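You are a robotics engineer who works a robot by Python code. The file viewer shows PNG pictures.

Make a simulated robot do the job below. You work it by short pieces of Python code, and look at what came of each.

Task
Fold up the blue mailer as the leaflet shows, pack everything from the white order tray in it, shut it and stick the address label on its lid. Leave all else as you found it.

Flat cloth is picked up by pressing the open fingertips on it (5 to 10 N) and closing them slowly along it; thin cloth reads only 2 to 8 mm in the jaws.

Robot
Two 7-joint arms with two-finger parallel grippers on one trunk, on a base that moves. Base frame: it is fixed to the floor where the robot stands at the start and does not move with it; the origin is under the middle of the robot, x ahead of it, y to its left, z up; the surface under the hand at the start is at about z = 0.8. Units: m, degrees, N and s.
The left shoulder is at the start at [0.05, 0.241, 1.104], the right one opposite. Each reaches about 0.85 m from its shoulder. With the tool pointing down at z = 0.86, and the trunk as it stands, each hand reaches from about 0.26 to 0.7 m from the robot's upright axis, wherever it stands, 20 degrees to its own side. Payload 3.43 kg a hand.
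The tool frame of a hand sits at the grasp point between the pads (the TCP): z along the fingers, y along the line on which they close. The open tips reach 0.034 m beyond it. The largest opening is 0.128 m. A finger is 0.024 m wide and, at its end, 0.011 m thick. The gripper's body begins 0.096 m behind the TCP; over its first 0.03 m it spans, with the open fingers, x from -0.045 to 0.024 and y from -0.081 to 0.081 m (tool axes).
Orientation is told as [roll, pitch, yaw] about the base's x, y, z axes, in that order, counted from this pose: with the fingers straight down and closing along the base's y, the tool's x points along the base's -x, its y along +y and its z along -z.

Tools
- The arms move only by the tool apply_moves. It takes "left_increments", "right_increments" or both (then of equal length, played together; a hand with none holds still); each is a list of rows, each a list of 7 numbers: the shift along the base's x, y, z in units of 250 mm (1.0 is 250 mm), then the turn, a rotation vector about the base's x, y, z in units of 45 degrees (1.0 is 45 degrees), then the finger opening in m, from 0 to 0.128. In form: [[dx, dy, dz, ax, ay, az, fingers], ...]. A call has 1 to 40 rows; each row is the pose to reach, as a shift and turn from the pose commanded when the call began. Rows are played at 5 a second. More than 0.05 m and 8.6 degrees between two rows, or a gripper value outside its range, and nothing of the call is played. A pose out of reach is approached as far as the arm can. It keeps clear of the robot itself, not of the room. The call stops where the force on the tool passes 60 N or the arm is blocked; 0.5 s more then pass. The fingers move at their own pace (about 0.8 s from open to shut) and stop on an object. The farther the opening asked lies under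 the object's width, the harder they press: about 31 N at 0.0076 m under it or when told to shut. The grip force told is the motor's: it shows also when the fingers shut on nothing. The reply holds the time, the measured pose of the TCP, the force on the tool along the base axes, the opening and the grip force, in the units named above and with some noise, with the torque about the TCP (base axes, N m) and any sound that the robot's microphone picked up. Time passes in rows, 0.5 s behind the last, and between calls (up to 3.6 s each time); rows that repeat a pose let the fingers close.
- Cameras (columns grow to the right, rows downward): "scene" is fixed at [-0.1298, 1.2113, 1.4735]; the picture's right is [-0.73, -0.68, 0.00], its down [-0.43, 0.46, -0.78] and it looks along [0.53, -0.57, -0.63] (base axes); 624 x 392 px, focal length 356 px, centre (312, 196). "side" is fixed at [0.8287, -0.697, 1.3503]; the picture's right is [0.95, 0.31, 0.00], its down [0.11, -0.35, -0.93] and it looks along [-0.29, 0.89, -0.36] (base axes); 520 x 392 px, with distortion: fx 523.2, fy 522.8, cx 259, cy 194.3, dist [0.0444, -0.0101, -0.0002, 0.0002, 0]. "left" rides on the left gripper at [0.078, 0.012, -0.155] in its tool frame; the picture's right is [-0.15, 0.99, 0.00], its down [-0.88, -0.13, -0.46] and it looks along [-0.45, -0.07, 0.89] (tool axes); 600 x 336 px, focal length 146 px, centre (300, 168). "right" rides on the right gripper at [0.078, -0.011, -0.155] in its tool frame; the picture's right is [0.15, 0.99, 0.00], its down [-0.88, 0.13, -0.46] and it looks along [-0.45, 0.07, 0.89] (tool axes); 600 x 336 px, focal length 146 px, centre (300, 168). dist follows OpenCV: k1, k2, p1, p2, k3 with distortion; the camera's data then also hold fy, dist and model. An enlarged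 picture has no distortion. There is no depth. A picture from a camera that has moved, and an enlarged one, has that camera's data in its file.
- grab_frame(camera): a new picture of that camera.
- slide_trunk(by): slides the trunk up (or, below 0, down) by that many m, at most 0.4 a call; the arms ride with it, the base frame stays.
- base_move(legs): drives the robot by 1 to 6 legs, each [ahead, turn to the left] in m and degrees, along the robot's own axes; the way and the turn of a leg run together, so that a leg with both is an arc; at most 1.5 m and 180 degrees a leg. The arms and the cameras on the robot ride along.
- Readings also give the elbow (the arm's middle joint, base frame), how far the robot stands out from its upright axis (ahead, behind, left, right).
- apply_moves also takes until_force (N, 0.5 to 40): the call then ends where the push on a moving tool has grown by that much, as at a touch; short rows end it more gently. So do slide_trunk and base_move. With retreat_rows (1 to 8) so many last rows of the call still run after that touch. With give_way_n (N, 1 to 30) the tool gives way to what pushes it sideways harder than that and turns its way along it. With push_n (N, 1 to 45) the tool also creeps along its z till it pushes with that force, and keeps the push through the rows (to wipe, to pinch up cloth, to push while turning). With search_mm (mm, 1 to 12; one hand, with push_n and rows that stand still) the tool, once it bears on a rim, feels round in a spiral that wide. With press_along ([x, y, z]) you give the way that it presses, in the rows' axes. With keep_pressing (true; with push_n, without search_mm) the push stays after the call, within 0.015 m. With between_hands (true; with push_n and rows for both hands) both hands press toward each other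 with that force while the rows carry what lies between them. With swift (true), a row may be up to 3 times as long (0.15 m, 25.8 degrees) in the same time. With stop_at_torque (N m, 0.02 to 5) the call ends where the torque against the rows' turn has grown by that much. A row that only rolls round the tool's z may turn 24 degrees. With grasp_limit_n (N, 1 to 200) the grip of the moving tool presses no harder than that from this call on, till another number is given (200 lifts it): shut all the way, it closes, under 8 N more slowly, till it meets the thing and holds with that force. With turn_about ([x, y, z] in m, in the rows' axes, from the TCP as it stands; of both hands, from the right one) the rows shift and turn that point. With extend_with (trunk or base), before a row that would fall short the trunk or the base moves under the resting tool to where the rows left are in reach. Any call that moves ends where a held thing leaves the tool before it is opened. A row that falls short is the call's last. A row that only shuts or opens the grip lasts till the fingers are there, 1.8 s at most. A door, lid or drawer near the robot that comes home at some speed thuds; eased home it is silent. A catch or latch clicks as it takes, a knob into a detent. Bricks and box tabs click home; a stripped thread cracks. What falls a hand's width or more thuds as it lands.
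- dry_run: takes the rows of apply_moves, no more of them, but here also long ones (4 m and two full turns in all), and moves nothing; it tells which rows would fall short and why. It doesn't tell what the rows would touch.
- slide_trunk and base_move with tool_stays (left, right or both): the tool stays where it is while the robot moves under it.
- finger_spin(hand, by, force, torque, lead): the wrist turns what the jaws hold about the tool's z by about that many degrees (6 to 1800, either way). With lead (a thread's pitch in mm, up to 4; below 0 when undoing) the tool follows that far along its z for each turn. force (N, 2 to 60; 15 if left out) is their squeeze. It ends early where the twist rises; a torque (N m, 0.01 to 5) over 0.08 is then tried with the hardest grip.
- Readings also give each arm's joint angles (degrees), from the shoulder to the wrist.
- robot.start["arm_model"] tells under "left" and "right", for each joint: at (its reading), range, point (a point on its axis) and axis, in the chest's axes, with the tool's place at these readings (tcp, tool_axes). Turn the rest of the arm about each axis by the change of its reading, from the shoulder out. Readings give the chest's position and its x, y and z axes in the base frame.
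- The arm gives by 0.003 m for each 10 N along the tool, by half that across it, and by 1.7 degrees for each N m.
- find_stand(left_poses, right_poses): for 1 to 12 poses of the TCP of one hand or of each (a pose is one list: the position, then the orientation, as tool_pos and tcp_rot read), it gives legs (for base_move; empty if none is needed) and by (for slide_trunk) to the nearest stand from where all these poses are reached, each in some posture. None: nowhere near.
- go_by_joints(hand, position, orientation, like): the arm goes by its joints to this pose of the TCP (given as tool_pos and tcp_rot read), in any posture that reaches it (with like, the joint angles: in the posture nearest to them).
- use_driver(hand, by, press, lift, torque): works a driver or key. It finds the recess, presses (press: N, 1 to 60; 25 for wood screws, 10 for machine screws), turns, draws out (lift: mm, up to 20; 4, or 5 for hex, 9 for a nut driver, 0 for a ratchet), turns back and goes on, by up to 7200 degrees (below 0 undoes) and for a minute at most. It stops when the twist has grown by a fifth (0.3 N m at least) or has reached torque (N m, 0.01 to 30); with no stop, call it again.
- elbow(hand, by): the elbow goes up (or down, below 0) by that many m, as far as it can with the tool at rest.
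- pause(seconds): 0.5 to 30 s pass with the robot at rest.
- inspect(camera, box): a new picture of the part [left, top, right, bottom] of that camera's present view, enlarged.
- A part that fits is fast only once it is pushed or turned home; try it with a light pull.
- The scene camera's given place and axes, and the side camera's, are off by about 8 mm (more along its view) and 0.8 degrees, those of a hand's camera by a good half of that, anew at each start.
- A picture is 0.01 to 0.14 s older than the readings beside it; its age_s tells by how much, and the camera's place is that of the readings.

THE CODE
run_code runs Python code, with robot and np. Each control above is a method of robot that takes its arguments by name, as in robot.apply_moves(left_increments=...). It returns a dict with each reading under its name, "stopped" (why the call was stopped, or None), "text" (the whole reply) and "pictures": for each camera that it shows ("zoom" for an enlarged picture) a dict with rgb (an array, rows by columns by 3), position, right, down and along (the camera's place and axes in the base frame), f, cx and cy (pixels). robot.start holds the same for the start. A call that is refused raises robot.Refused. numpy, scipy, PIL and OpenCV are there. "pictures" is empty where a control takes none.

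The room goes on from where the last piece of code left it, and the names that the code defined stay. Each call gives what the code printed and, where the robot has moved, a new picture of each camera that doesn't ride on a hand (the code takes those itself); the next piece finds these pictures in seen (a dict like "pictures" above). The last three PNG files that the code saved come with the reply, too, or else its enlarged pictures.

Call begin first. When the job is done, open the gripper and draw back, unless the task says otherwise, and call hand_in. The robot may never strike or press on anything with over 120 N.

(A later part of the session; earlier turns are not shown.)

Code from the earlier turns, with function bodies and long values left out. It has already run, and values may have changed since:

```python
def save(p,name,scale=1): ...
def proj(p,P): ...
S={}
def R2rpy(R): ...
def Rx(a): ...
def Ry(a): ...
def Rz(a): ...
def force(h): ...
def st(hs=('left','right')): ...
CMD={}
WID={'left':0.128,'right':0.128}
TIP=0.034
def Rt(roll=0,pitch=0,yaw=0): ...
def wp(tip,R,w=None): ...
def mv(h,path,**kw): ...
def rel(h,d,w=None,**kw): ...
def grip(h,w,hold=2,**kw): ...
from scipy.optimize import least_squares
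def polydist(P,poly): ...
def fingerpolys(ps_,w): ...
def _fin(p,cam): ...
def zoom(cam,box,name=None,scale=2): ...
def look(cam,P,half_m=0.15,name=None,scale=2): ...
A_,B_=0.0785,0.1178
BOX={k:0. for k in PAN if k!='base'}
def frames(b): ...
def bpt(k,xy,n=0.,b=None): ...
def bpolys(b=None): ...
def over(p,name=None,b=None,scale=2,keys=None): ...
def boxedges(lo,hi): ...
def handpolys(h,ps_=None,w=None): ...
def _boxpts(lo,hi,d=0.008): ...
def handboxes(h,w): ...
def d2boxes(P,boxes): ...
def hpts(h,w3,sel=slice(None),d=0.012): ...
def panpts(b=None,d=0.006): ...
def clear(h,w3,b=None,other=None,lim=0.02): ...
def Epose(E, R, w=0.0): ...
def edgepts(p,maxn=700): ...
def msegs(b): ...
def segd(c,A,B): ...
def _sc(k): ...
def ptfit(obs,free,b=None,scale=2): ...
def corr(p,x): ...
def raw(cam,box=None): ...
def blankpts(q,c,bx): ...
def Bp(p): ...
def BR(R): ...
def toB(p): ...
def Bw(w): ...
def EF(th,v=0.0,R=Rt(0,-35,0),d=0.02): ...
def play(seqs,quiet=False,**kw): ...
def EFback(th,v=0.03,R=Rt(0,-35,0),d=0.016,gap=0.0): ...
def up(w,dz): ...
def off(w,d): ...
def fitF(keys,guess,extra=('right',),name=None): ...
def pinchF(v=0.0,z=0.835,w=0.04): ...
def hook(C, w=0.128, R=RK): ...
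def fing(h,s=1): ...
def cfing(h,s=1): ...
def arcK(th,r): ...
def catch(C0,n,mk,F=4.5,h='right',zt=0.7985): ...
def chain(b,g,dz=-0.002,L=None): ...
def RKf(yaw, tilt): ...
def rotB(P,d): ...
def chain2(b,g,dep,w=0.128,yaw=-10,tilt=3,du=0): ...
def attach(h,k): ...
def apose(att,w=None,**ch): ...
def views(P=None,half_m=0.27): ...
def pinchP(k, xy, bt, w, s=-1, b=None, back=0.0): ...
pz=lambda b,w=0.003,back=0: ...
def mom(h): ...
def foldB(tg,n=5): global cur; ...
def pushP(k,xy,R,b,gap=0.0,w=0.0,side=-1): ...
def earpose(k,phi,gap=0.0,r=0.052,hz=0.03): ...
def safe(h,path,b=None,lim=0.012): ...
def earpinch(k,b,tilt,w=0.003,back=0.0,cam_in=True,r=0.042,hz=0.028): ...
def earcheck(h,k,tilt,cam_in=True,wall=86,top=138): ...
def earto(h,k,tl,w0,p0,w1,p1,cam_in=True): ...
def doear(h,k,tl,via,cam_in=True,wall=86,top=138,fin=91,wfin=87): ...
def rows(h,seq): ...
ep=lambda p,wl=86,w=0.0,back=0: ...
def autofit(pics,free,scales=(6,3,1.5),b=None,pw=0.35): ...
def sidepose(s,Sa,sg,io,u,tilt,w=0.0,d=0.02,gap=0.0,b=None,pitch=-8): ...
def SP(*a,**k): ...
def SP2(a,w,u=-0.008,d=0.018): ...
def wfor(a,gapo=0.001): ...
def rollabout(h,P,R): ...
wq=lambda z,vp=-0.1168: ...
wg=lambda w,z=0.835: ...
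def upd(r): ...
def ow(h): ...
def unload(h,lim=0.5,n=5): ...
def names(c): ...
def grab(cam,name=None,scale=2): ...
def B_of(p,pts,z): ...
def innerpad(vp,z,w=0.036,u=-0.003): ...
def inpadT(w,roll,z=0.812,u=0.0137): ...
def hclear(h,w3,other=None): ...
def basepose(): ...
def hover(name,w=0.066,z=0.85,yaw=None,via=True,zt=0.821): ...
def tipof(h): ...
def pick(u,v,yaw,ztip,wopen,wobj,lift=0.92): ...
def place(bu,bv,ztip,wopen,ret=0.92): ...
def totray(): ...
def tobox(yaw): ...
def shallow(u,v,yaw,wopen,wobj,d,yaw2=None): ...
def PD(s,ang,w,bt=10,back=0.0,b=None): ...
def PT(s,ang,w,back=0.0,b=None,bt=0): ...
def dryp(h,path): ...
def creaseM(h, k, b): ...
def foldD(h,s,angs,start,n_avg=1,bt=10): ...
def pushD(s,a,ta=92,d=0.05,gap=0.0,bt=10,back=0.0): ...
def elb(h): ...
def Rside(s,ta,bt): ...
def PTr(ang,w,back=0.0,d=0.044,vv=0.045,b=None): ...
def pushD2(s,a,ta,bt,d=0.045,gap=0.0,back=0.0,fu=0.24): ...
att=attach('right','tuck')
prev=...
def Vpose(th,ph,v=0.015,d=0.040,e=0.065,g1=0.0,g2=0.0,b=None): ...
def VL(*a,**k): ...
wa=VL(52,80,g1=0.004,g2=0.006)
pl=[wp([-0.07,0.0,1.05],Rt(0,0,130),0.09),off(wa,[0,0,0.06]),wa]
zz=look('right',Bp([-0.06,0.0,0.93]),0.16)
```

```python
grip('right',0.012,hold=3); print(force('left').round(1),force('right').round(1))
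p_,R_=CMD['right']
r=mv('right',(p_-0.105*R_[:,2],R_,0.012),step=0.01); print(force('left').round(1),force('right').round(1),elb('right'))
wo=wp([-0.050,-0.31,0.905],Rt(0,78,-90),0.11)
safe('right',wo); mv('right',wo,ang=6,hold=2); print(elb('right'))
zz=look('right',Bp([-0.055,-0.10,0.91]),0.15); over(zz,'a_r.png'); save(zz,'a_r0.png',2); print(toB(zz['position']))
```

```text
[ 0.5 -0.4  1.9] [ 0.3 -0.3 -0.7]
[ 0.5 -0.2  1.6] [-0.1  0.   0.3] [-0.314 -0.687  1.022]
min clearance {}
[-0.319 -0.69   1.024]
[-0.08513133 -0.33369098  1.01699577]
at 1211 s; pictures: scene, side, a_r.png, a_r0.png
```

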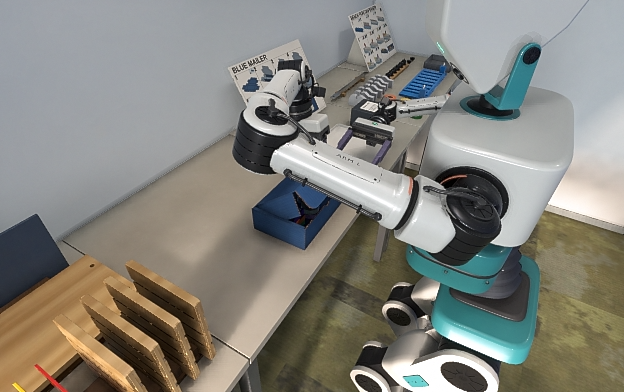

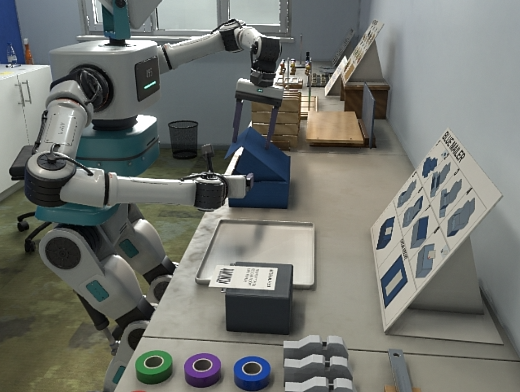

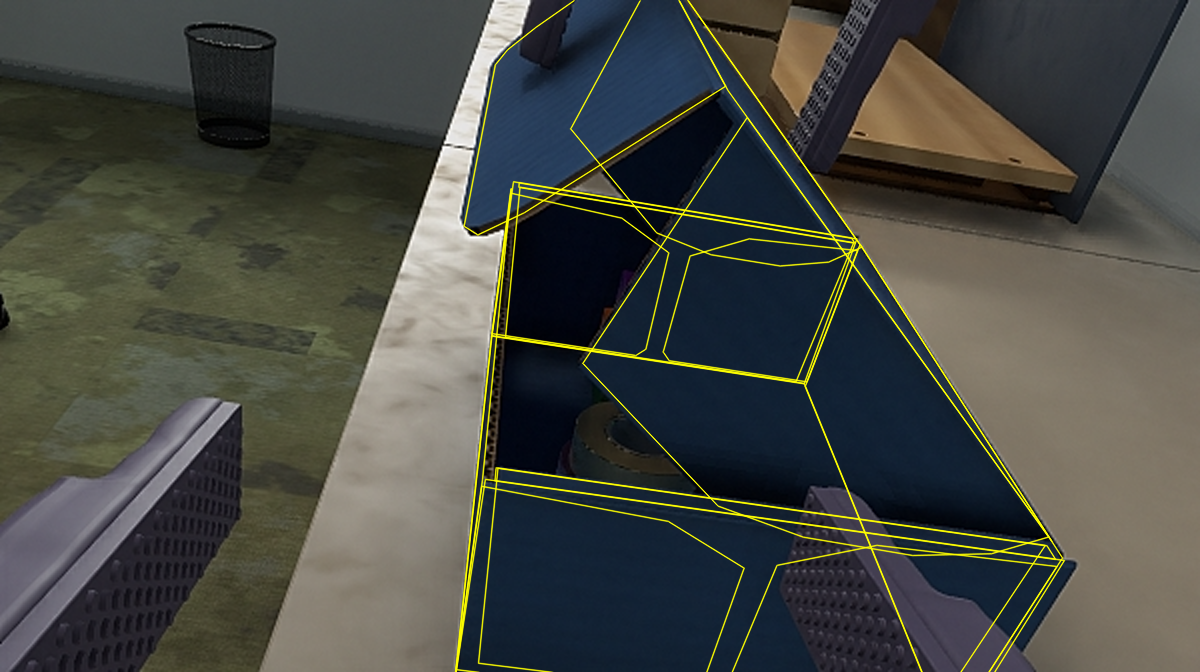

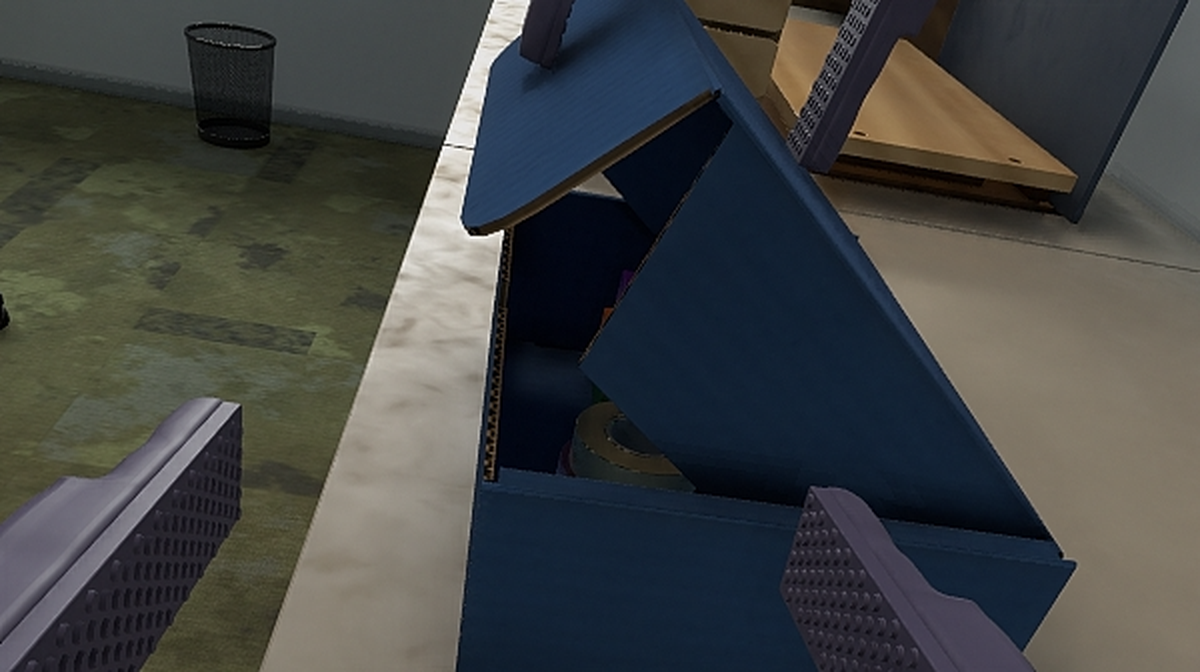

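```python
for th,ph in ((52.5,87),(53,94),(54,101),(55,109)):
    r=mv('left',VL(th,ph),step=0.02,ang=6,hold=2); BOX.update(lid=th,tuck=ph); print(th,ph,round(WID['left'],4),ow('left'),S['left_finger_force'],force('left').round(1))
zz=look('right',Bp([-0.055,-0.10,0.91]),0.15); over(zz,'a_r.png'); save(zz,'a_r0.png',2)
```

```text
52.5 87 0.0801 0.0799 0.1 [-1.  -0.5  2.9]
53 94 0.076 0.076 1.4 [-1.  -0.3  1.4]
54 101 0.0717 0.0726 1.4 [-0.8 -1.3  1.8]
55 109 0.0666 0.0668 2.9 [-0.1 -0.5  1.2]
at 1216 s; pictures: scene, side, a_r.png, a_r0.png
```

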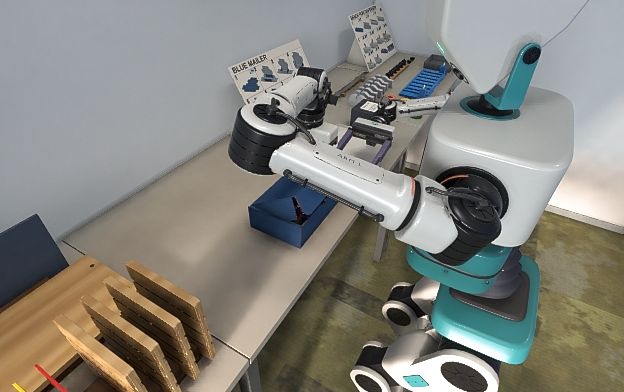

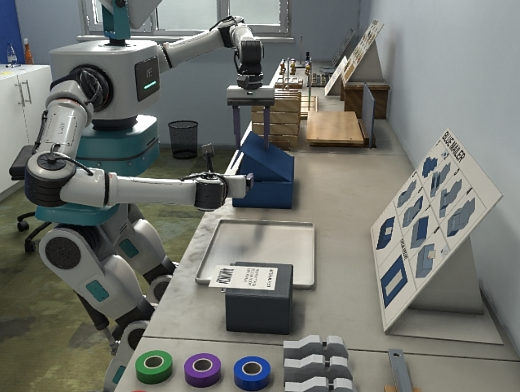

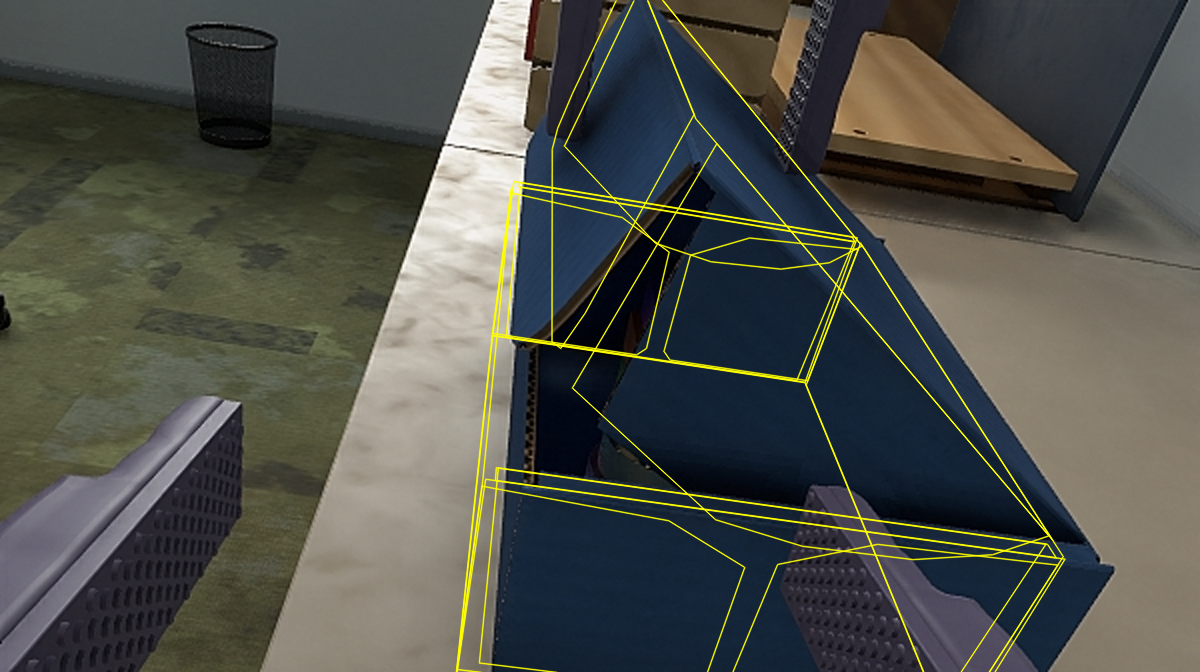

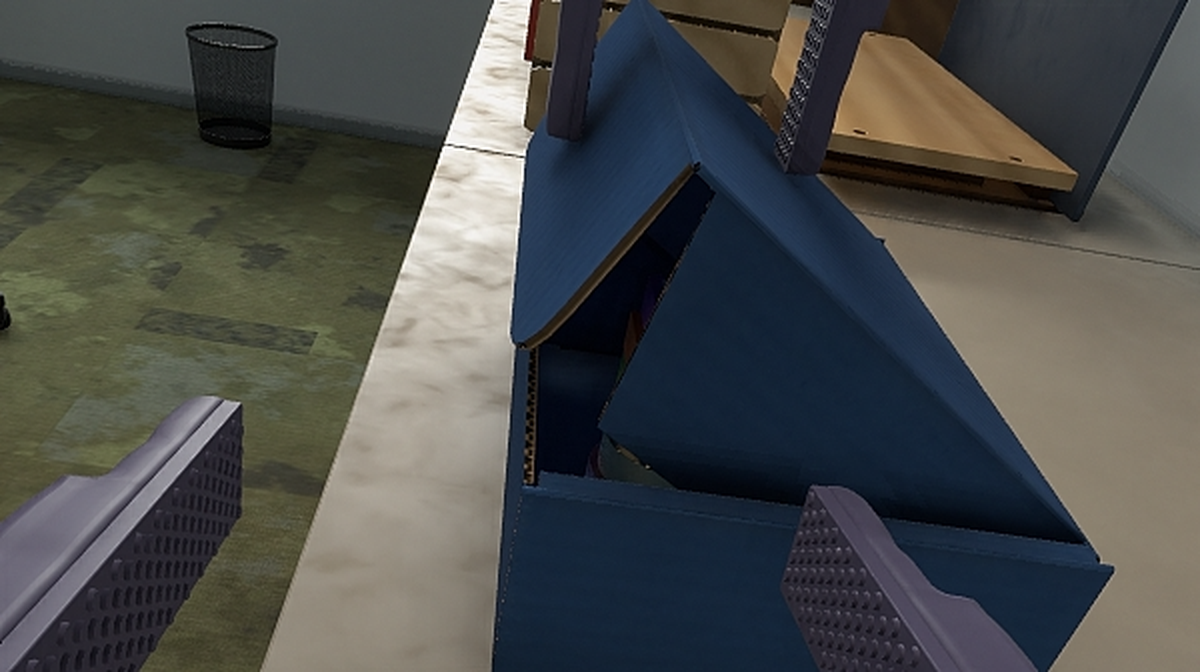

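```python
def fitpts(p,obs,keys,b=None):
    b=BOX if b is None else b
    sc=np.array([0.001 if k in('u','v') else 1.0 for k in keys]); x0=np.array([b[k] for k in keys])
    def f(dx):
        bb=dict(b); bb.update(zip(keys,x0+dx*sc))
        return np.concatenate([proj(p,bpt(k,xy,n,bb))-np.array(px)/2 for k,xy,n,px in obs]+[dx*0.05])
    r_=least_squares(f,np.zeros(len(keys))); b.update(zip(keys,map(float,x0+r_.x*sc))); print({k:round(b[k],4) for k in keys},r_.fun.round(1))
fitpts(zz,[('SR',(-0.0785,-0.192146),-0.0015,(523,487)),('SR',(0.0785,-0.192146),-0.0015,(1113,567)),('SL',(0.0785,0.192146),-0.0015,(885,240)),('tuck',(0.306,-0.1046),0,(698,165)),('tuck',(0.369,-0.0996),0,(524,346)),('DR',(0.277,-0.172),0,(598,425))],['u','v','yaw','lid','tuck'])
over(zz,'a_r.png')
def backstop(gap,w=0.085,v=-0.005,z=0.842,tilt=28,lean=9):
    R_=BR(Ry(lean)@Rx(tilt)@Rt(0,0,180))
    ub=A_+0.0015+0.0013+0.012+gap
    return wp(Bp([ub,v,z]),R_,w)
wb=backstop(0.015); print(wb[1].round(2), clear('right',wb), clear('right',backstop(0.0)))
pr=[wp([0.0,-0.36,0.98],Rt(0,45,-90),0.085),wp([0.14,-0.36,0.96],Rt(20,10,-150),0.085),off(backstop(0.025),[0,-0.03,0.07]),backstop(0.015)]
safe('right',pr); print(dryp('right',pr))
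```

```text
{'u': 0.0306, 'v': -0.1396, 'yaw': -0.1742, 'lid': 59.2211, 'tuck': 90.4501} [ 1.6 -0.9 -3.9  1.2  0.4  1.   1.9 -1.5 -1.9  2.5  1.3  0.4  0.6  0.
 -0.   0.2 -0.9]
[[ 0.99 -0.08 -0.14]
 [-0.   -0.88  0.47]
 [-0.16 -0.46 -0.87]] {'table': 16, 'B.f': 14} {'table': 16, 'base.f': 17, 'B.f': 0, 'lid.f': 6}
min clearance {'hand': 58}
('every row is in reach', 10)
at 1216 s; pictures: scene, side, a_r.png
```

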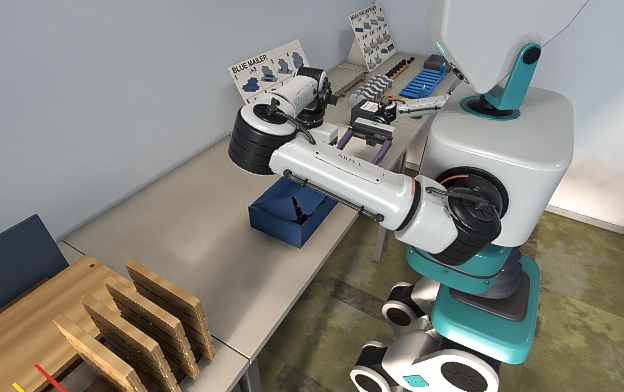

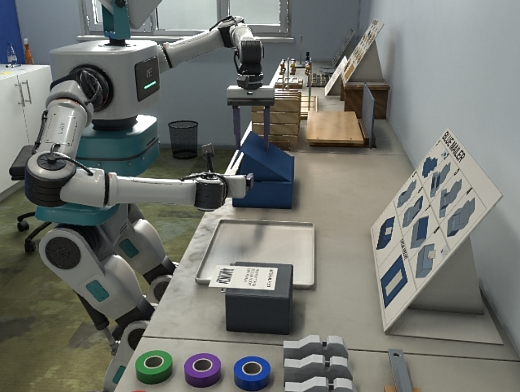

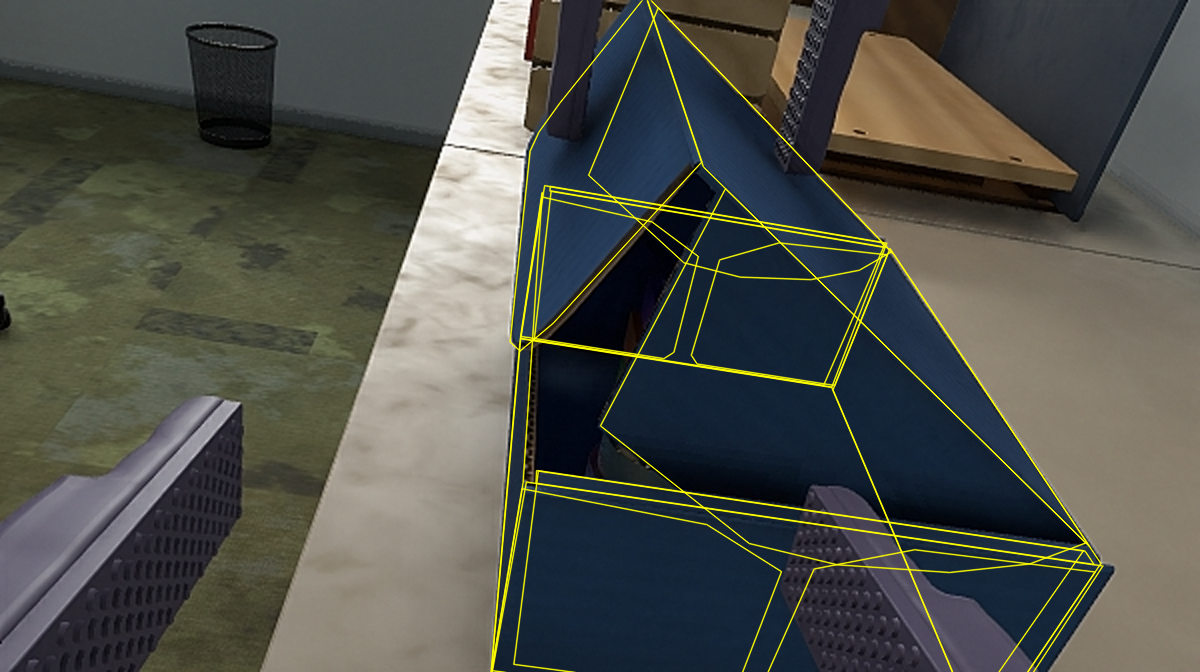

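```python
def backstop(gap,w=0.085,v=0.0,z=0.842,tilt=26,lean=9):
    R_=BR(Rx(tilt)@Ry(lean)@Rt(0,0,180))
    ub=A_+0.0015+0.0008+0.012+gap
    return wp(Bp([ub,v,z]),R_,w)
BOX['yaw']=0.2
wb=backstop(0.012); print(wb[1].round(2), clear('right',wb), clear('right',backstop(0.0)))
pr=[wp([0.0,-0.37,0.98],Rt(0,45,-90),0.085),wp([0.14,-0.37,0.96],Rt(20,10,-150),0.085),off(backstop(0.025),[0,-0.03,0.07]),backstop(0.012)]
safe('right',pr)
for w_ in pr[:3]: mv('right',w_,ang=6); print(elb('right'))
mv('right',pr[3],step=0.01); print(elb('right')); st()
zz=look('side',Bp([-0.01,-0.10,0.90]),0.16); over(zz,'a_s.png',keys=['lid','tuck','F','SR','B'])
zl=look('left',Bp([-0.06,-0.03,0.89]),0.15); over(zl,'a_l.png',keys=['lid','tuck','F','SR'])
```

```text
[[ 0.99  0.   -0.16]
 [ 0.07 -0.9   0.43]
 [-0.14 -0.44 -0.89]] {'table': 17, 'B.f': 13, 'lid.f': 14} {'table': 17, 'base.f': 19, 'B.f': 1, 'lid.f': 2}
min clearance {}
[-0.258 -0.679  1.07 ]
[-0.106 -0.549  1.13 ]
[-0.072 -0.422  1.101]
[-0.079 -0.412  1.064]
left tcp [-0.0088 -0.126   0.9618] tip [-0.0085 -0.1261  0.9278] rpy [-0.5  0.3 90.5] F [-1.   0.3  1.5] M [0.  0.1 0. ] w 0.0666 g 0.6 q [110, 19, -102, 98, -72, 82, -13]
right tcp [ 0.1399 -0.1547  0.8739] tip [ 0.1346 -0.14    0.8437] rpy [ -26.2   -8.1 -176. ] F [-0.5 -0.7  0.2] M [ 0.02 -0.01 -0.03] w 0.0852 g 0.0 q [76, 5, -65, 44, -91, 88, 33]
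at 1225 s; pictures: scene, side, a_s.png, a_l.png
```

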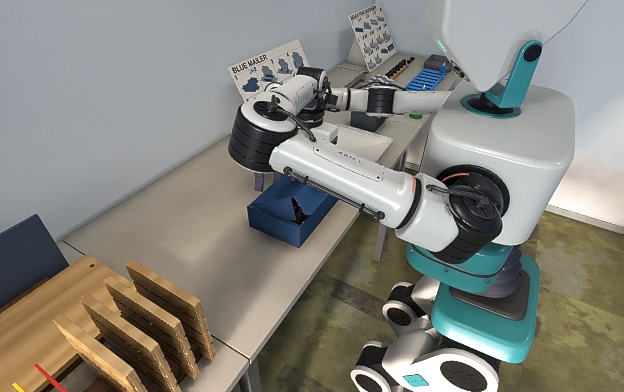

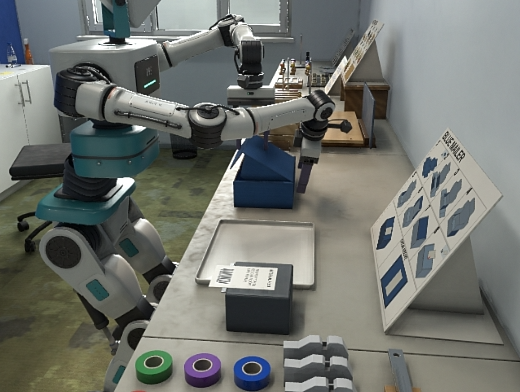

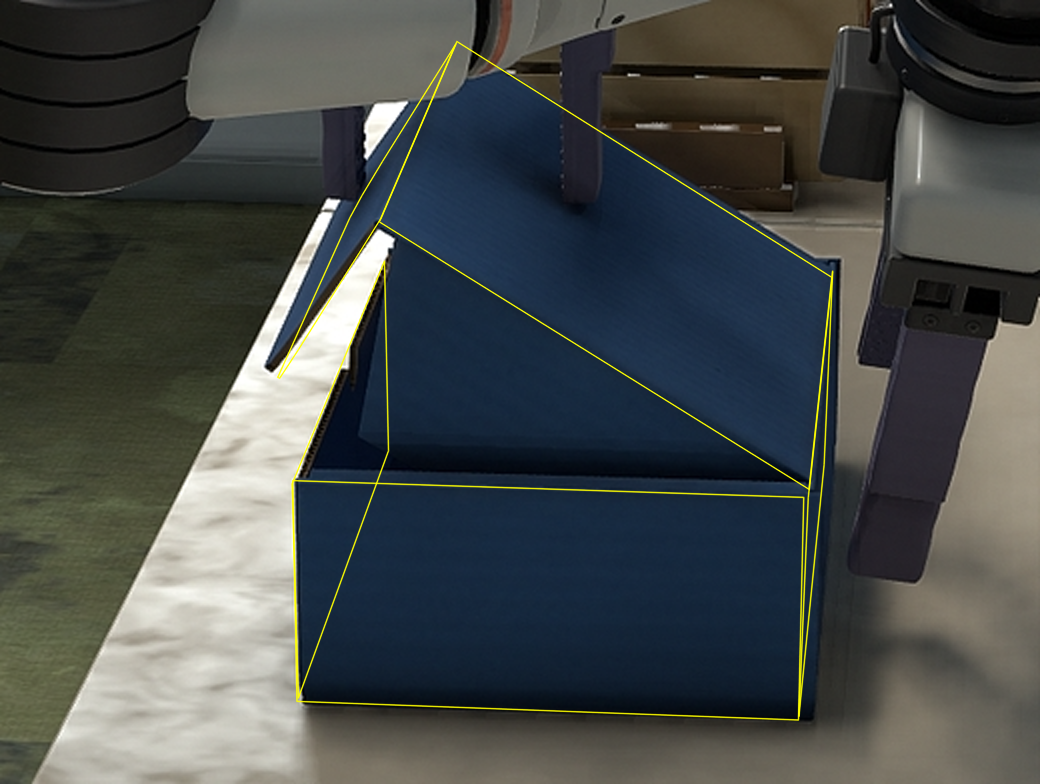

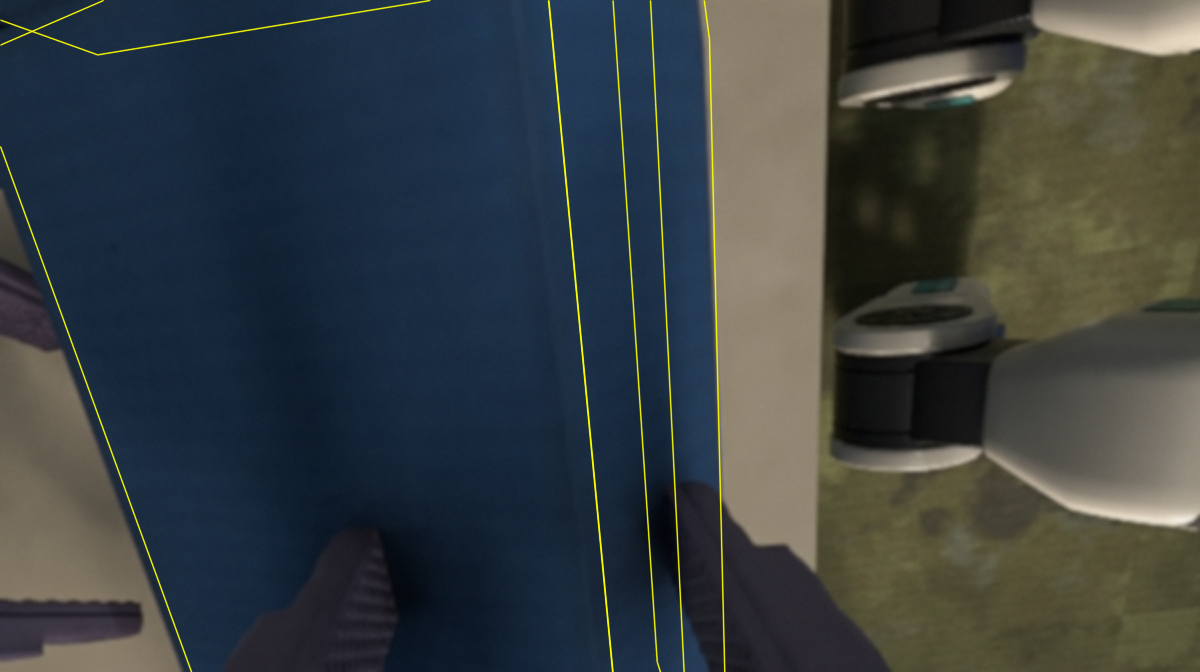

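```python
for gap in (0.003,0.0,-0.003,-0.006,-0.009,-0.012):
    mv('right',backstop(gap),step=0.002,hold=1); print(gap,tipof('right').round(4),force('right').round(1),force('left').round(1),ow('left'))
zz=look('side',Bp([-0.01,-0.10,0.90]),0.16); save(zz,'a_s.png',2)
zl=look('left',Bp([-0.06,-0.03,0.89]),0.15,'a_l.png')
```

```text
0.003 [ 0.1268 -0.1392  0.8425] [ 0.4 -0.4  0.2] [-1.1 -0.4  1.3] 0.0666
0.0 [ 0.123  -0.1394  0.8428] [ 3.4 -0.5 -1.1] [-1.5  1.3  1.6] 0.0667
-0.003 [ 0.1213 -0.1386  0.8424] [4.5 0.2 0.8] [-2.6  0.7  2. ] 0.0667
-0.006 [ 0.1191 -0.1391  0.8437] [ 5.4  0.2 -0.2] [-2.4  0.6  1.2] 0.0667
-0.009 [ 0.1167 -0.1394  0.8424] [5.7 0.2 1.1] [-3.5  1.   2. ] 0.0668
-0.012 [ 0.1145 -0.1379  0.8431] [ 5.7 -1.3 -0.7] [-4.4 -1.   1.8] 0.0669
at 1230 s; pictures: scene, side, a_s.png, a_l.png
```

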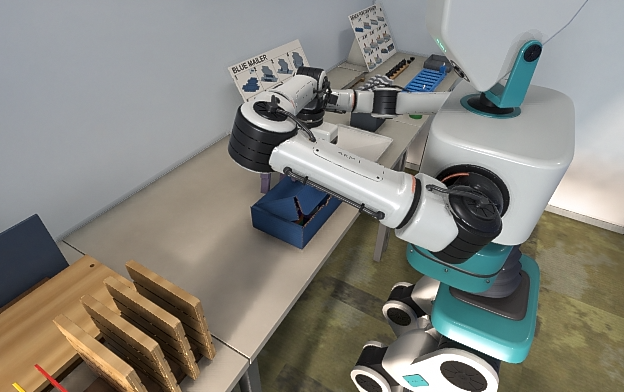

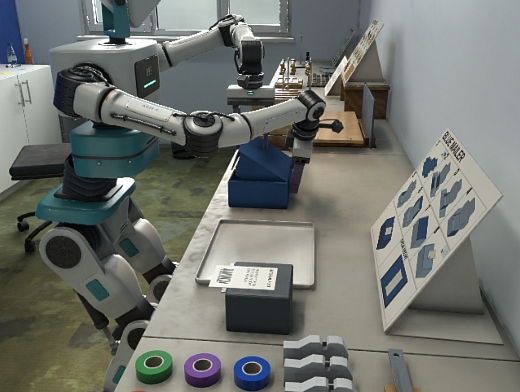

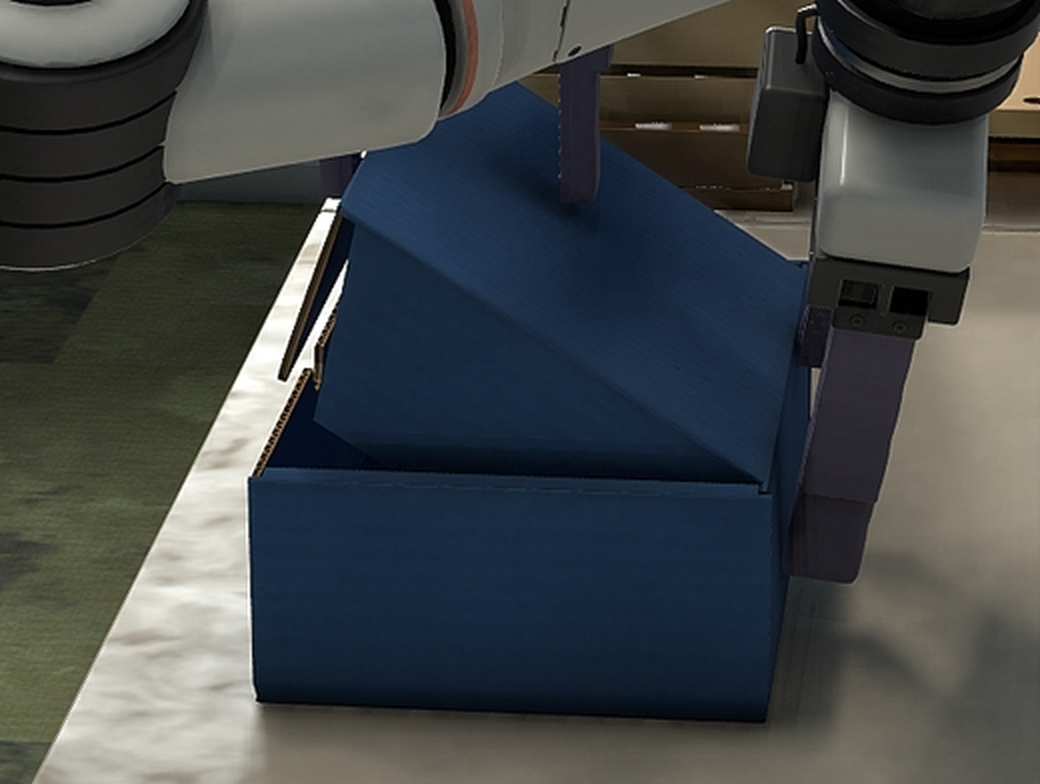

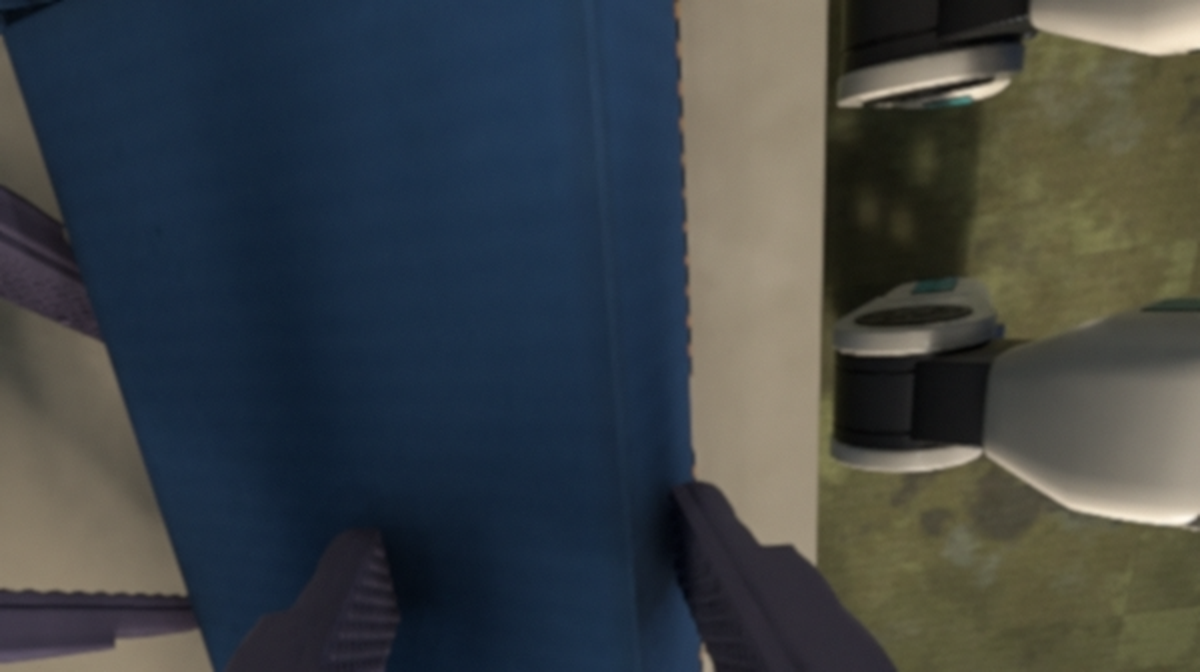

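```python
BOX.update(u=0.019,lid=57,tuck=104)
fitpts(zz,[('SR',(-0.0785,-0.192146),-0.0015,(249,478)),('SR',(0.0785,-0.192146),-0.0015,(772,493)),('SR',(-0.0785,-0.1185),-0.0015,(258,698)),('SR',(0.0785,-0.1185),-0.0015,(766,718)),('tuck',(0.306,-0.1046),0,(343,208)),('tuck',(0.371,-0.095),0,(283,378)),('F',(-0.15,-0.1157),0,(257,474))],['u','v','lid','tuck'])
hinge=bpt('lid',(0.151,0)); tipo=bpt('tuck',(0.374,0),-0.0015); fw=bpt('F',(-0.15,0),0.0015)
print('r tip',np.linalg.norm(tipo-hinge).round(4),'r wall',np.linalg.norm(fw-hinge).round(4),'tip',toB(tipo).round(4),elb('right'))
over(zz,'a_s.png',keys=['lid','tuck','F','SR','B'])
```

```text
{'u': 0.0187, 'v': -0.1359, 'lid': 58.1324, 'tuck': 101.8294} [ 3.3 -0.6 -3.4  0.2  1.3 -0.4 -2.7 -1.1  2.9 -0.9 -0.9  2.3 -0.6  2.3
 -0.   0.2  0.1 -0.1]
r tip 0.1574 r wall 0.1574 tip [-0.0762 -0.      0.8952] [-0.085 -0.437  1.051]
at 1230 s; pictures: a_s.png
```

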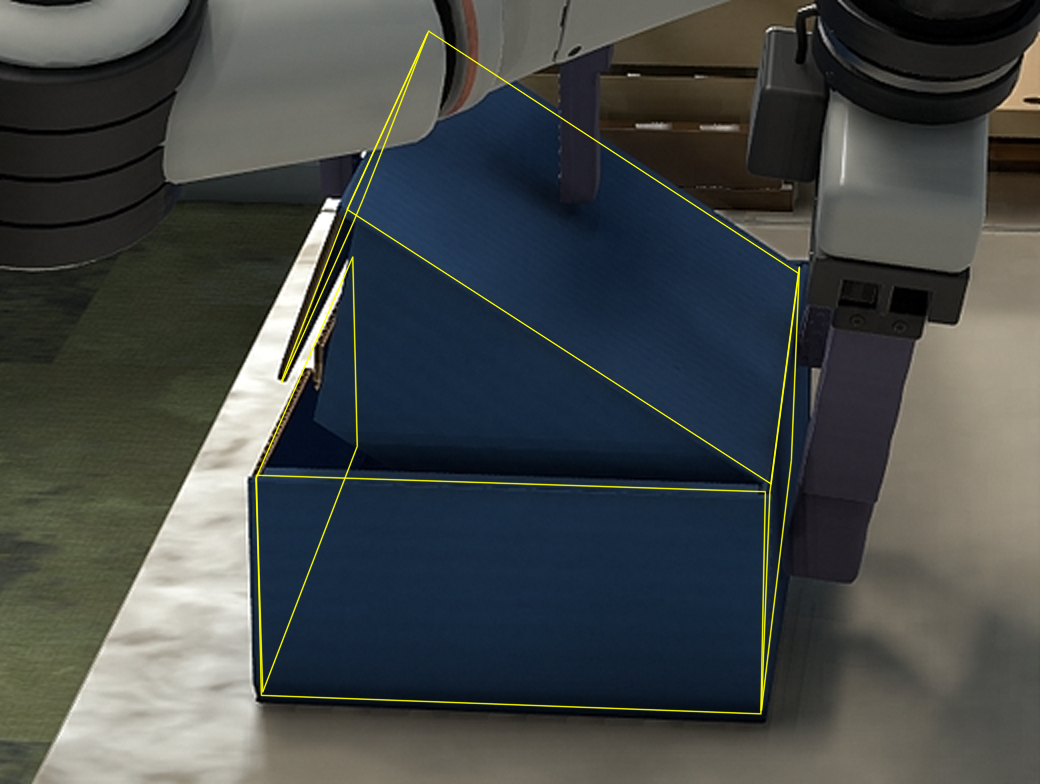

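```python
p_,R_=CMD['right']
r=rel('right',[-0.005,0,0],step=0.002,hold=1); print(tipof('right').round(4),force('right').round(1),force('left').round(1))
BOX['u']-=0.0045
hinge=bpt('lid',(0.151,0))
def swing(h,deg,**kw):
    n=max(1,int(abs(deg)/1.5)); Rh=lambda a: Rz(BOX['yaw'])@Ry(-a)@Rz(-BOX['yaw'])
    return mv(h,[rollabout(h,hinge,Rh(deg*(i+1)/n)) for i in range(n)],step=0.01,hold=1,**kw)
swing('left',4); print(tipof('left').round(4),force('left').round(1),force('right').round(1))
zz=look('side',Bp([-0.03,-0.10,0.89]),0.12); save(zz,'a_s.png',2)
```

```text
[ 0.1083 -0.1402  0.8434] [ 6.6 -0.4  0.9] [-4.8 -0.7  3.7]
[-0.0119 -0.1256  0.9226] [-4.7 -0.6  2.4] [ 5.1 -0.4  0.2]
at 1232 s; pictures: scene, side, a_s.png
```

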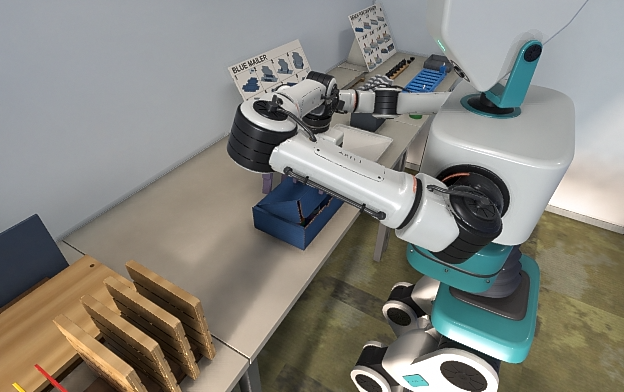

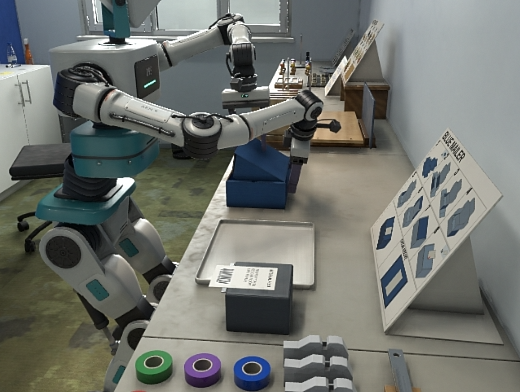

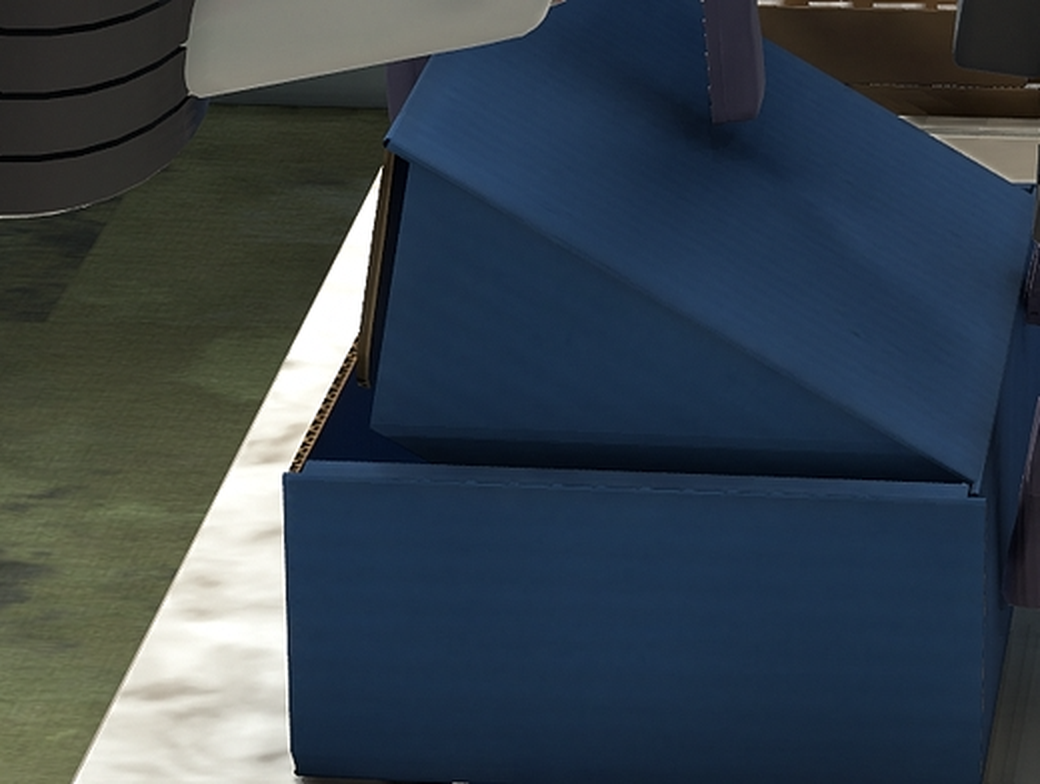

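```python
for d_ in (3,3,3,2):
    swing('left',d_); f_=force('left'); print(tipof('left').round(4),f_.round(1),force('right').round(1))
    if f_[2]>9: break
zz=look('side',Bp([-0.03,-0.10,0.89]),0.12); save(zz,'a_s.png',2)
zs=look('scene',Bp([-0.04,0.03,0.87]),0.16,'a_sc.png')
```

```text
[-0.0134 -0.1253  0.9146] [-4.   0.4  2.2] [5.  0.5 0.1]
[-0.0172 -0.1251  0.9102] [-4.1  0.8  1.4] [ 5.  -0.6 -0.3]
[-0.017  -0.1274  0.9037] [-3.9  0.4  1.2] [ 4.1 -0.2 -0.4]
[-0.0194 -0.1276  0.9006] [-1.9  0.   0.7] [3.8 0.2 0.2]
at 1235 s; pictures: scene, side, a_s.png, a_sc.png
```

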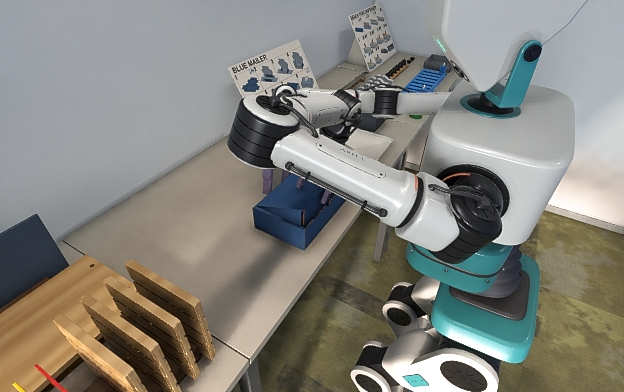

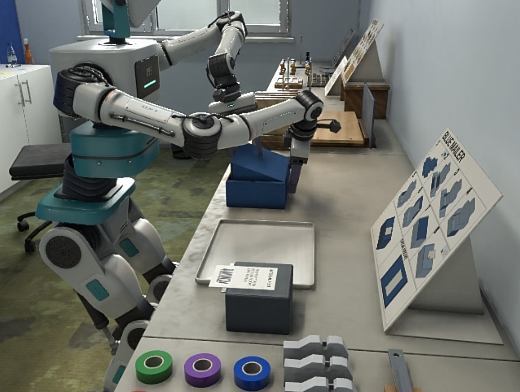

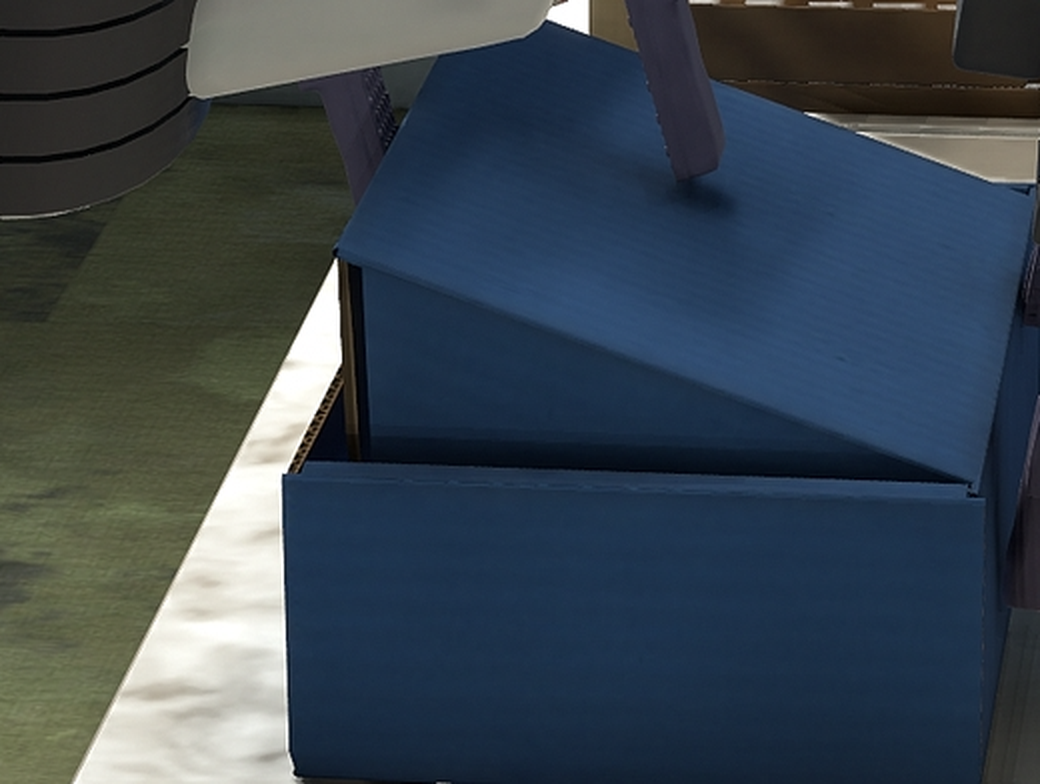

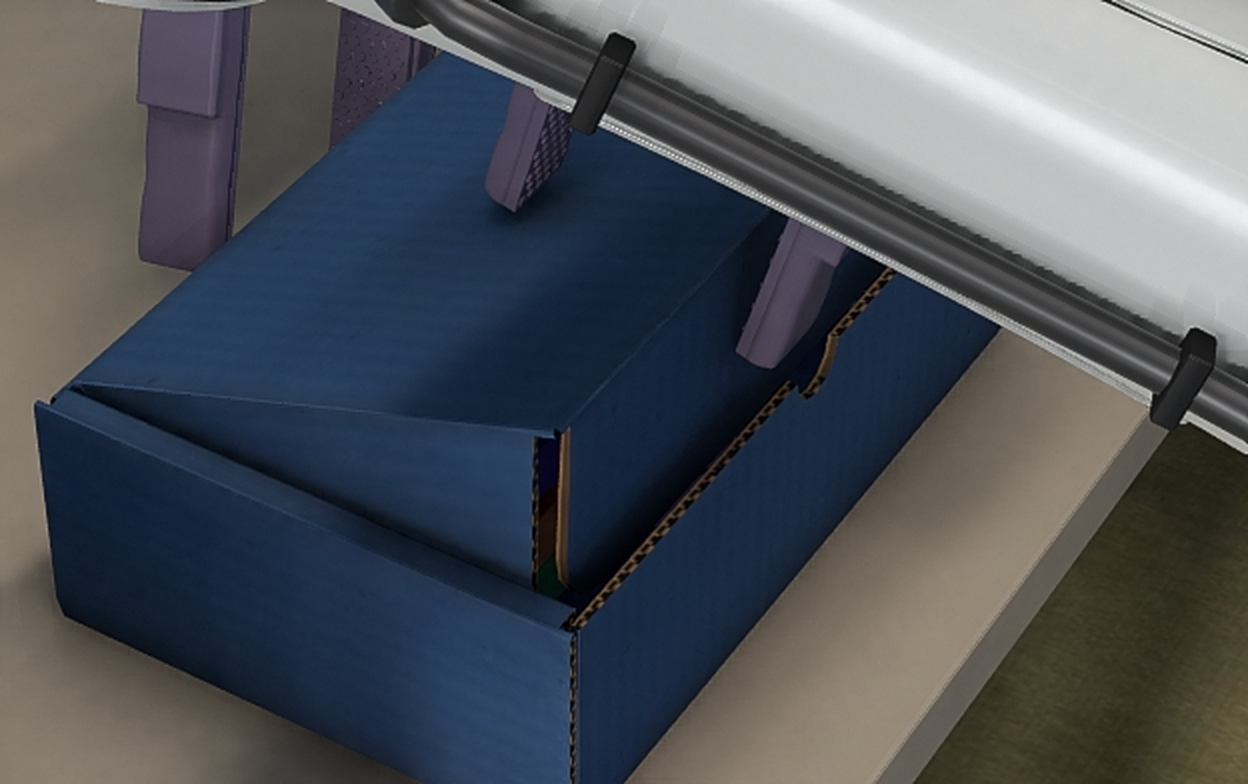

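```python
h='left'
p_,R_=CMD[h]; w_=WID[h]; tc=p_+TIP*R_[:,2]
yb=R_[:,1]*np.sign(R_[0,1])   # toward +u
f2=tc-yb*w_/2; f1=tc+yb*w_/2; print(toB(f1).round(4),toB(f2).round(4))
Rr=lambda a: Rz(BOX['yaw'])@Ry(a)@Rz(-BOX['yaw'])
for i in range(3):
    mv(h,rollabout(h,f2,Rr(3)),step=0.01,hold=1); print(force(h).round(1))
p_,R_=CMD[h]; tc=p_+TIP*R_[:,2]; yb=R_[:,1]*np.sign(R_[0,1]); f1=tc+yb*w_/2; print('f1',toB(f1).round(4),R2rpy(R_))
def F1(f1,R_,w):
    yb=R_[:,1]*np.sign(R_[0,1]); return wp(f1-yb*w/2,R_,w)
for i,w_ in enumerate((0.073,0.080,0.088,0.096,0.104)):
    mv(h,F1(f1-[0,0,0.001*(i+1)],Rr(1.2*(i+1))@R_,w_),step=0.02,hold=1); print(w_,ow(h),force(h).round(1))
zz=look('side',Bp([-0.03,-0.10,0.89]),0.12); save(zz,'a_s.png',2)
zs=look('scene',Bp([-0.04,0.03,0.87]),0.16,'a_sc.png')
```

```text
[3.000e-04 1.090e-02 9.087e-01] [-0.0638  0.0105  0.8907]
[-4.1  0.8  0.6]
[-5.4  2.   4.7]
[-4.2 -1.6  4.3]
f1 [0.0023 0.0109 0.8985] [-6.70625402e+00  4.18110494e-02  9.05978088e+01]
0.073 0.0733 [-2.6  1.1  4.3]
0.08 0.081 [ 1.8 -0.6  1.7]
0.088 0.0877 [-0.4  0.4  0. ]
0.096 0.0961 [2.2 0.  1.6]
0.104 0.1041 [ 0.1 -1.  -0.3]
at 1241 s; pictures: scene, side, a_s.png, a_sc.png
```

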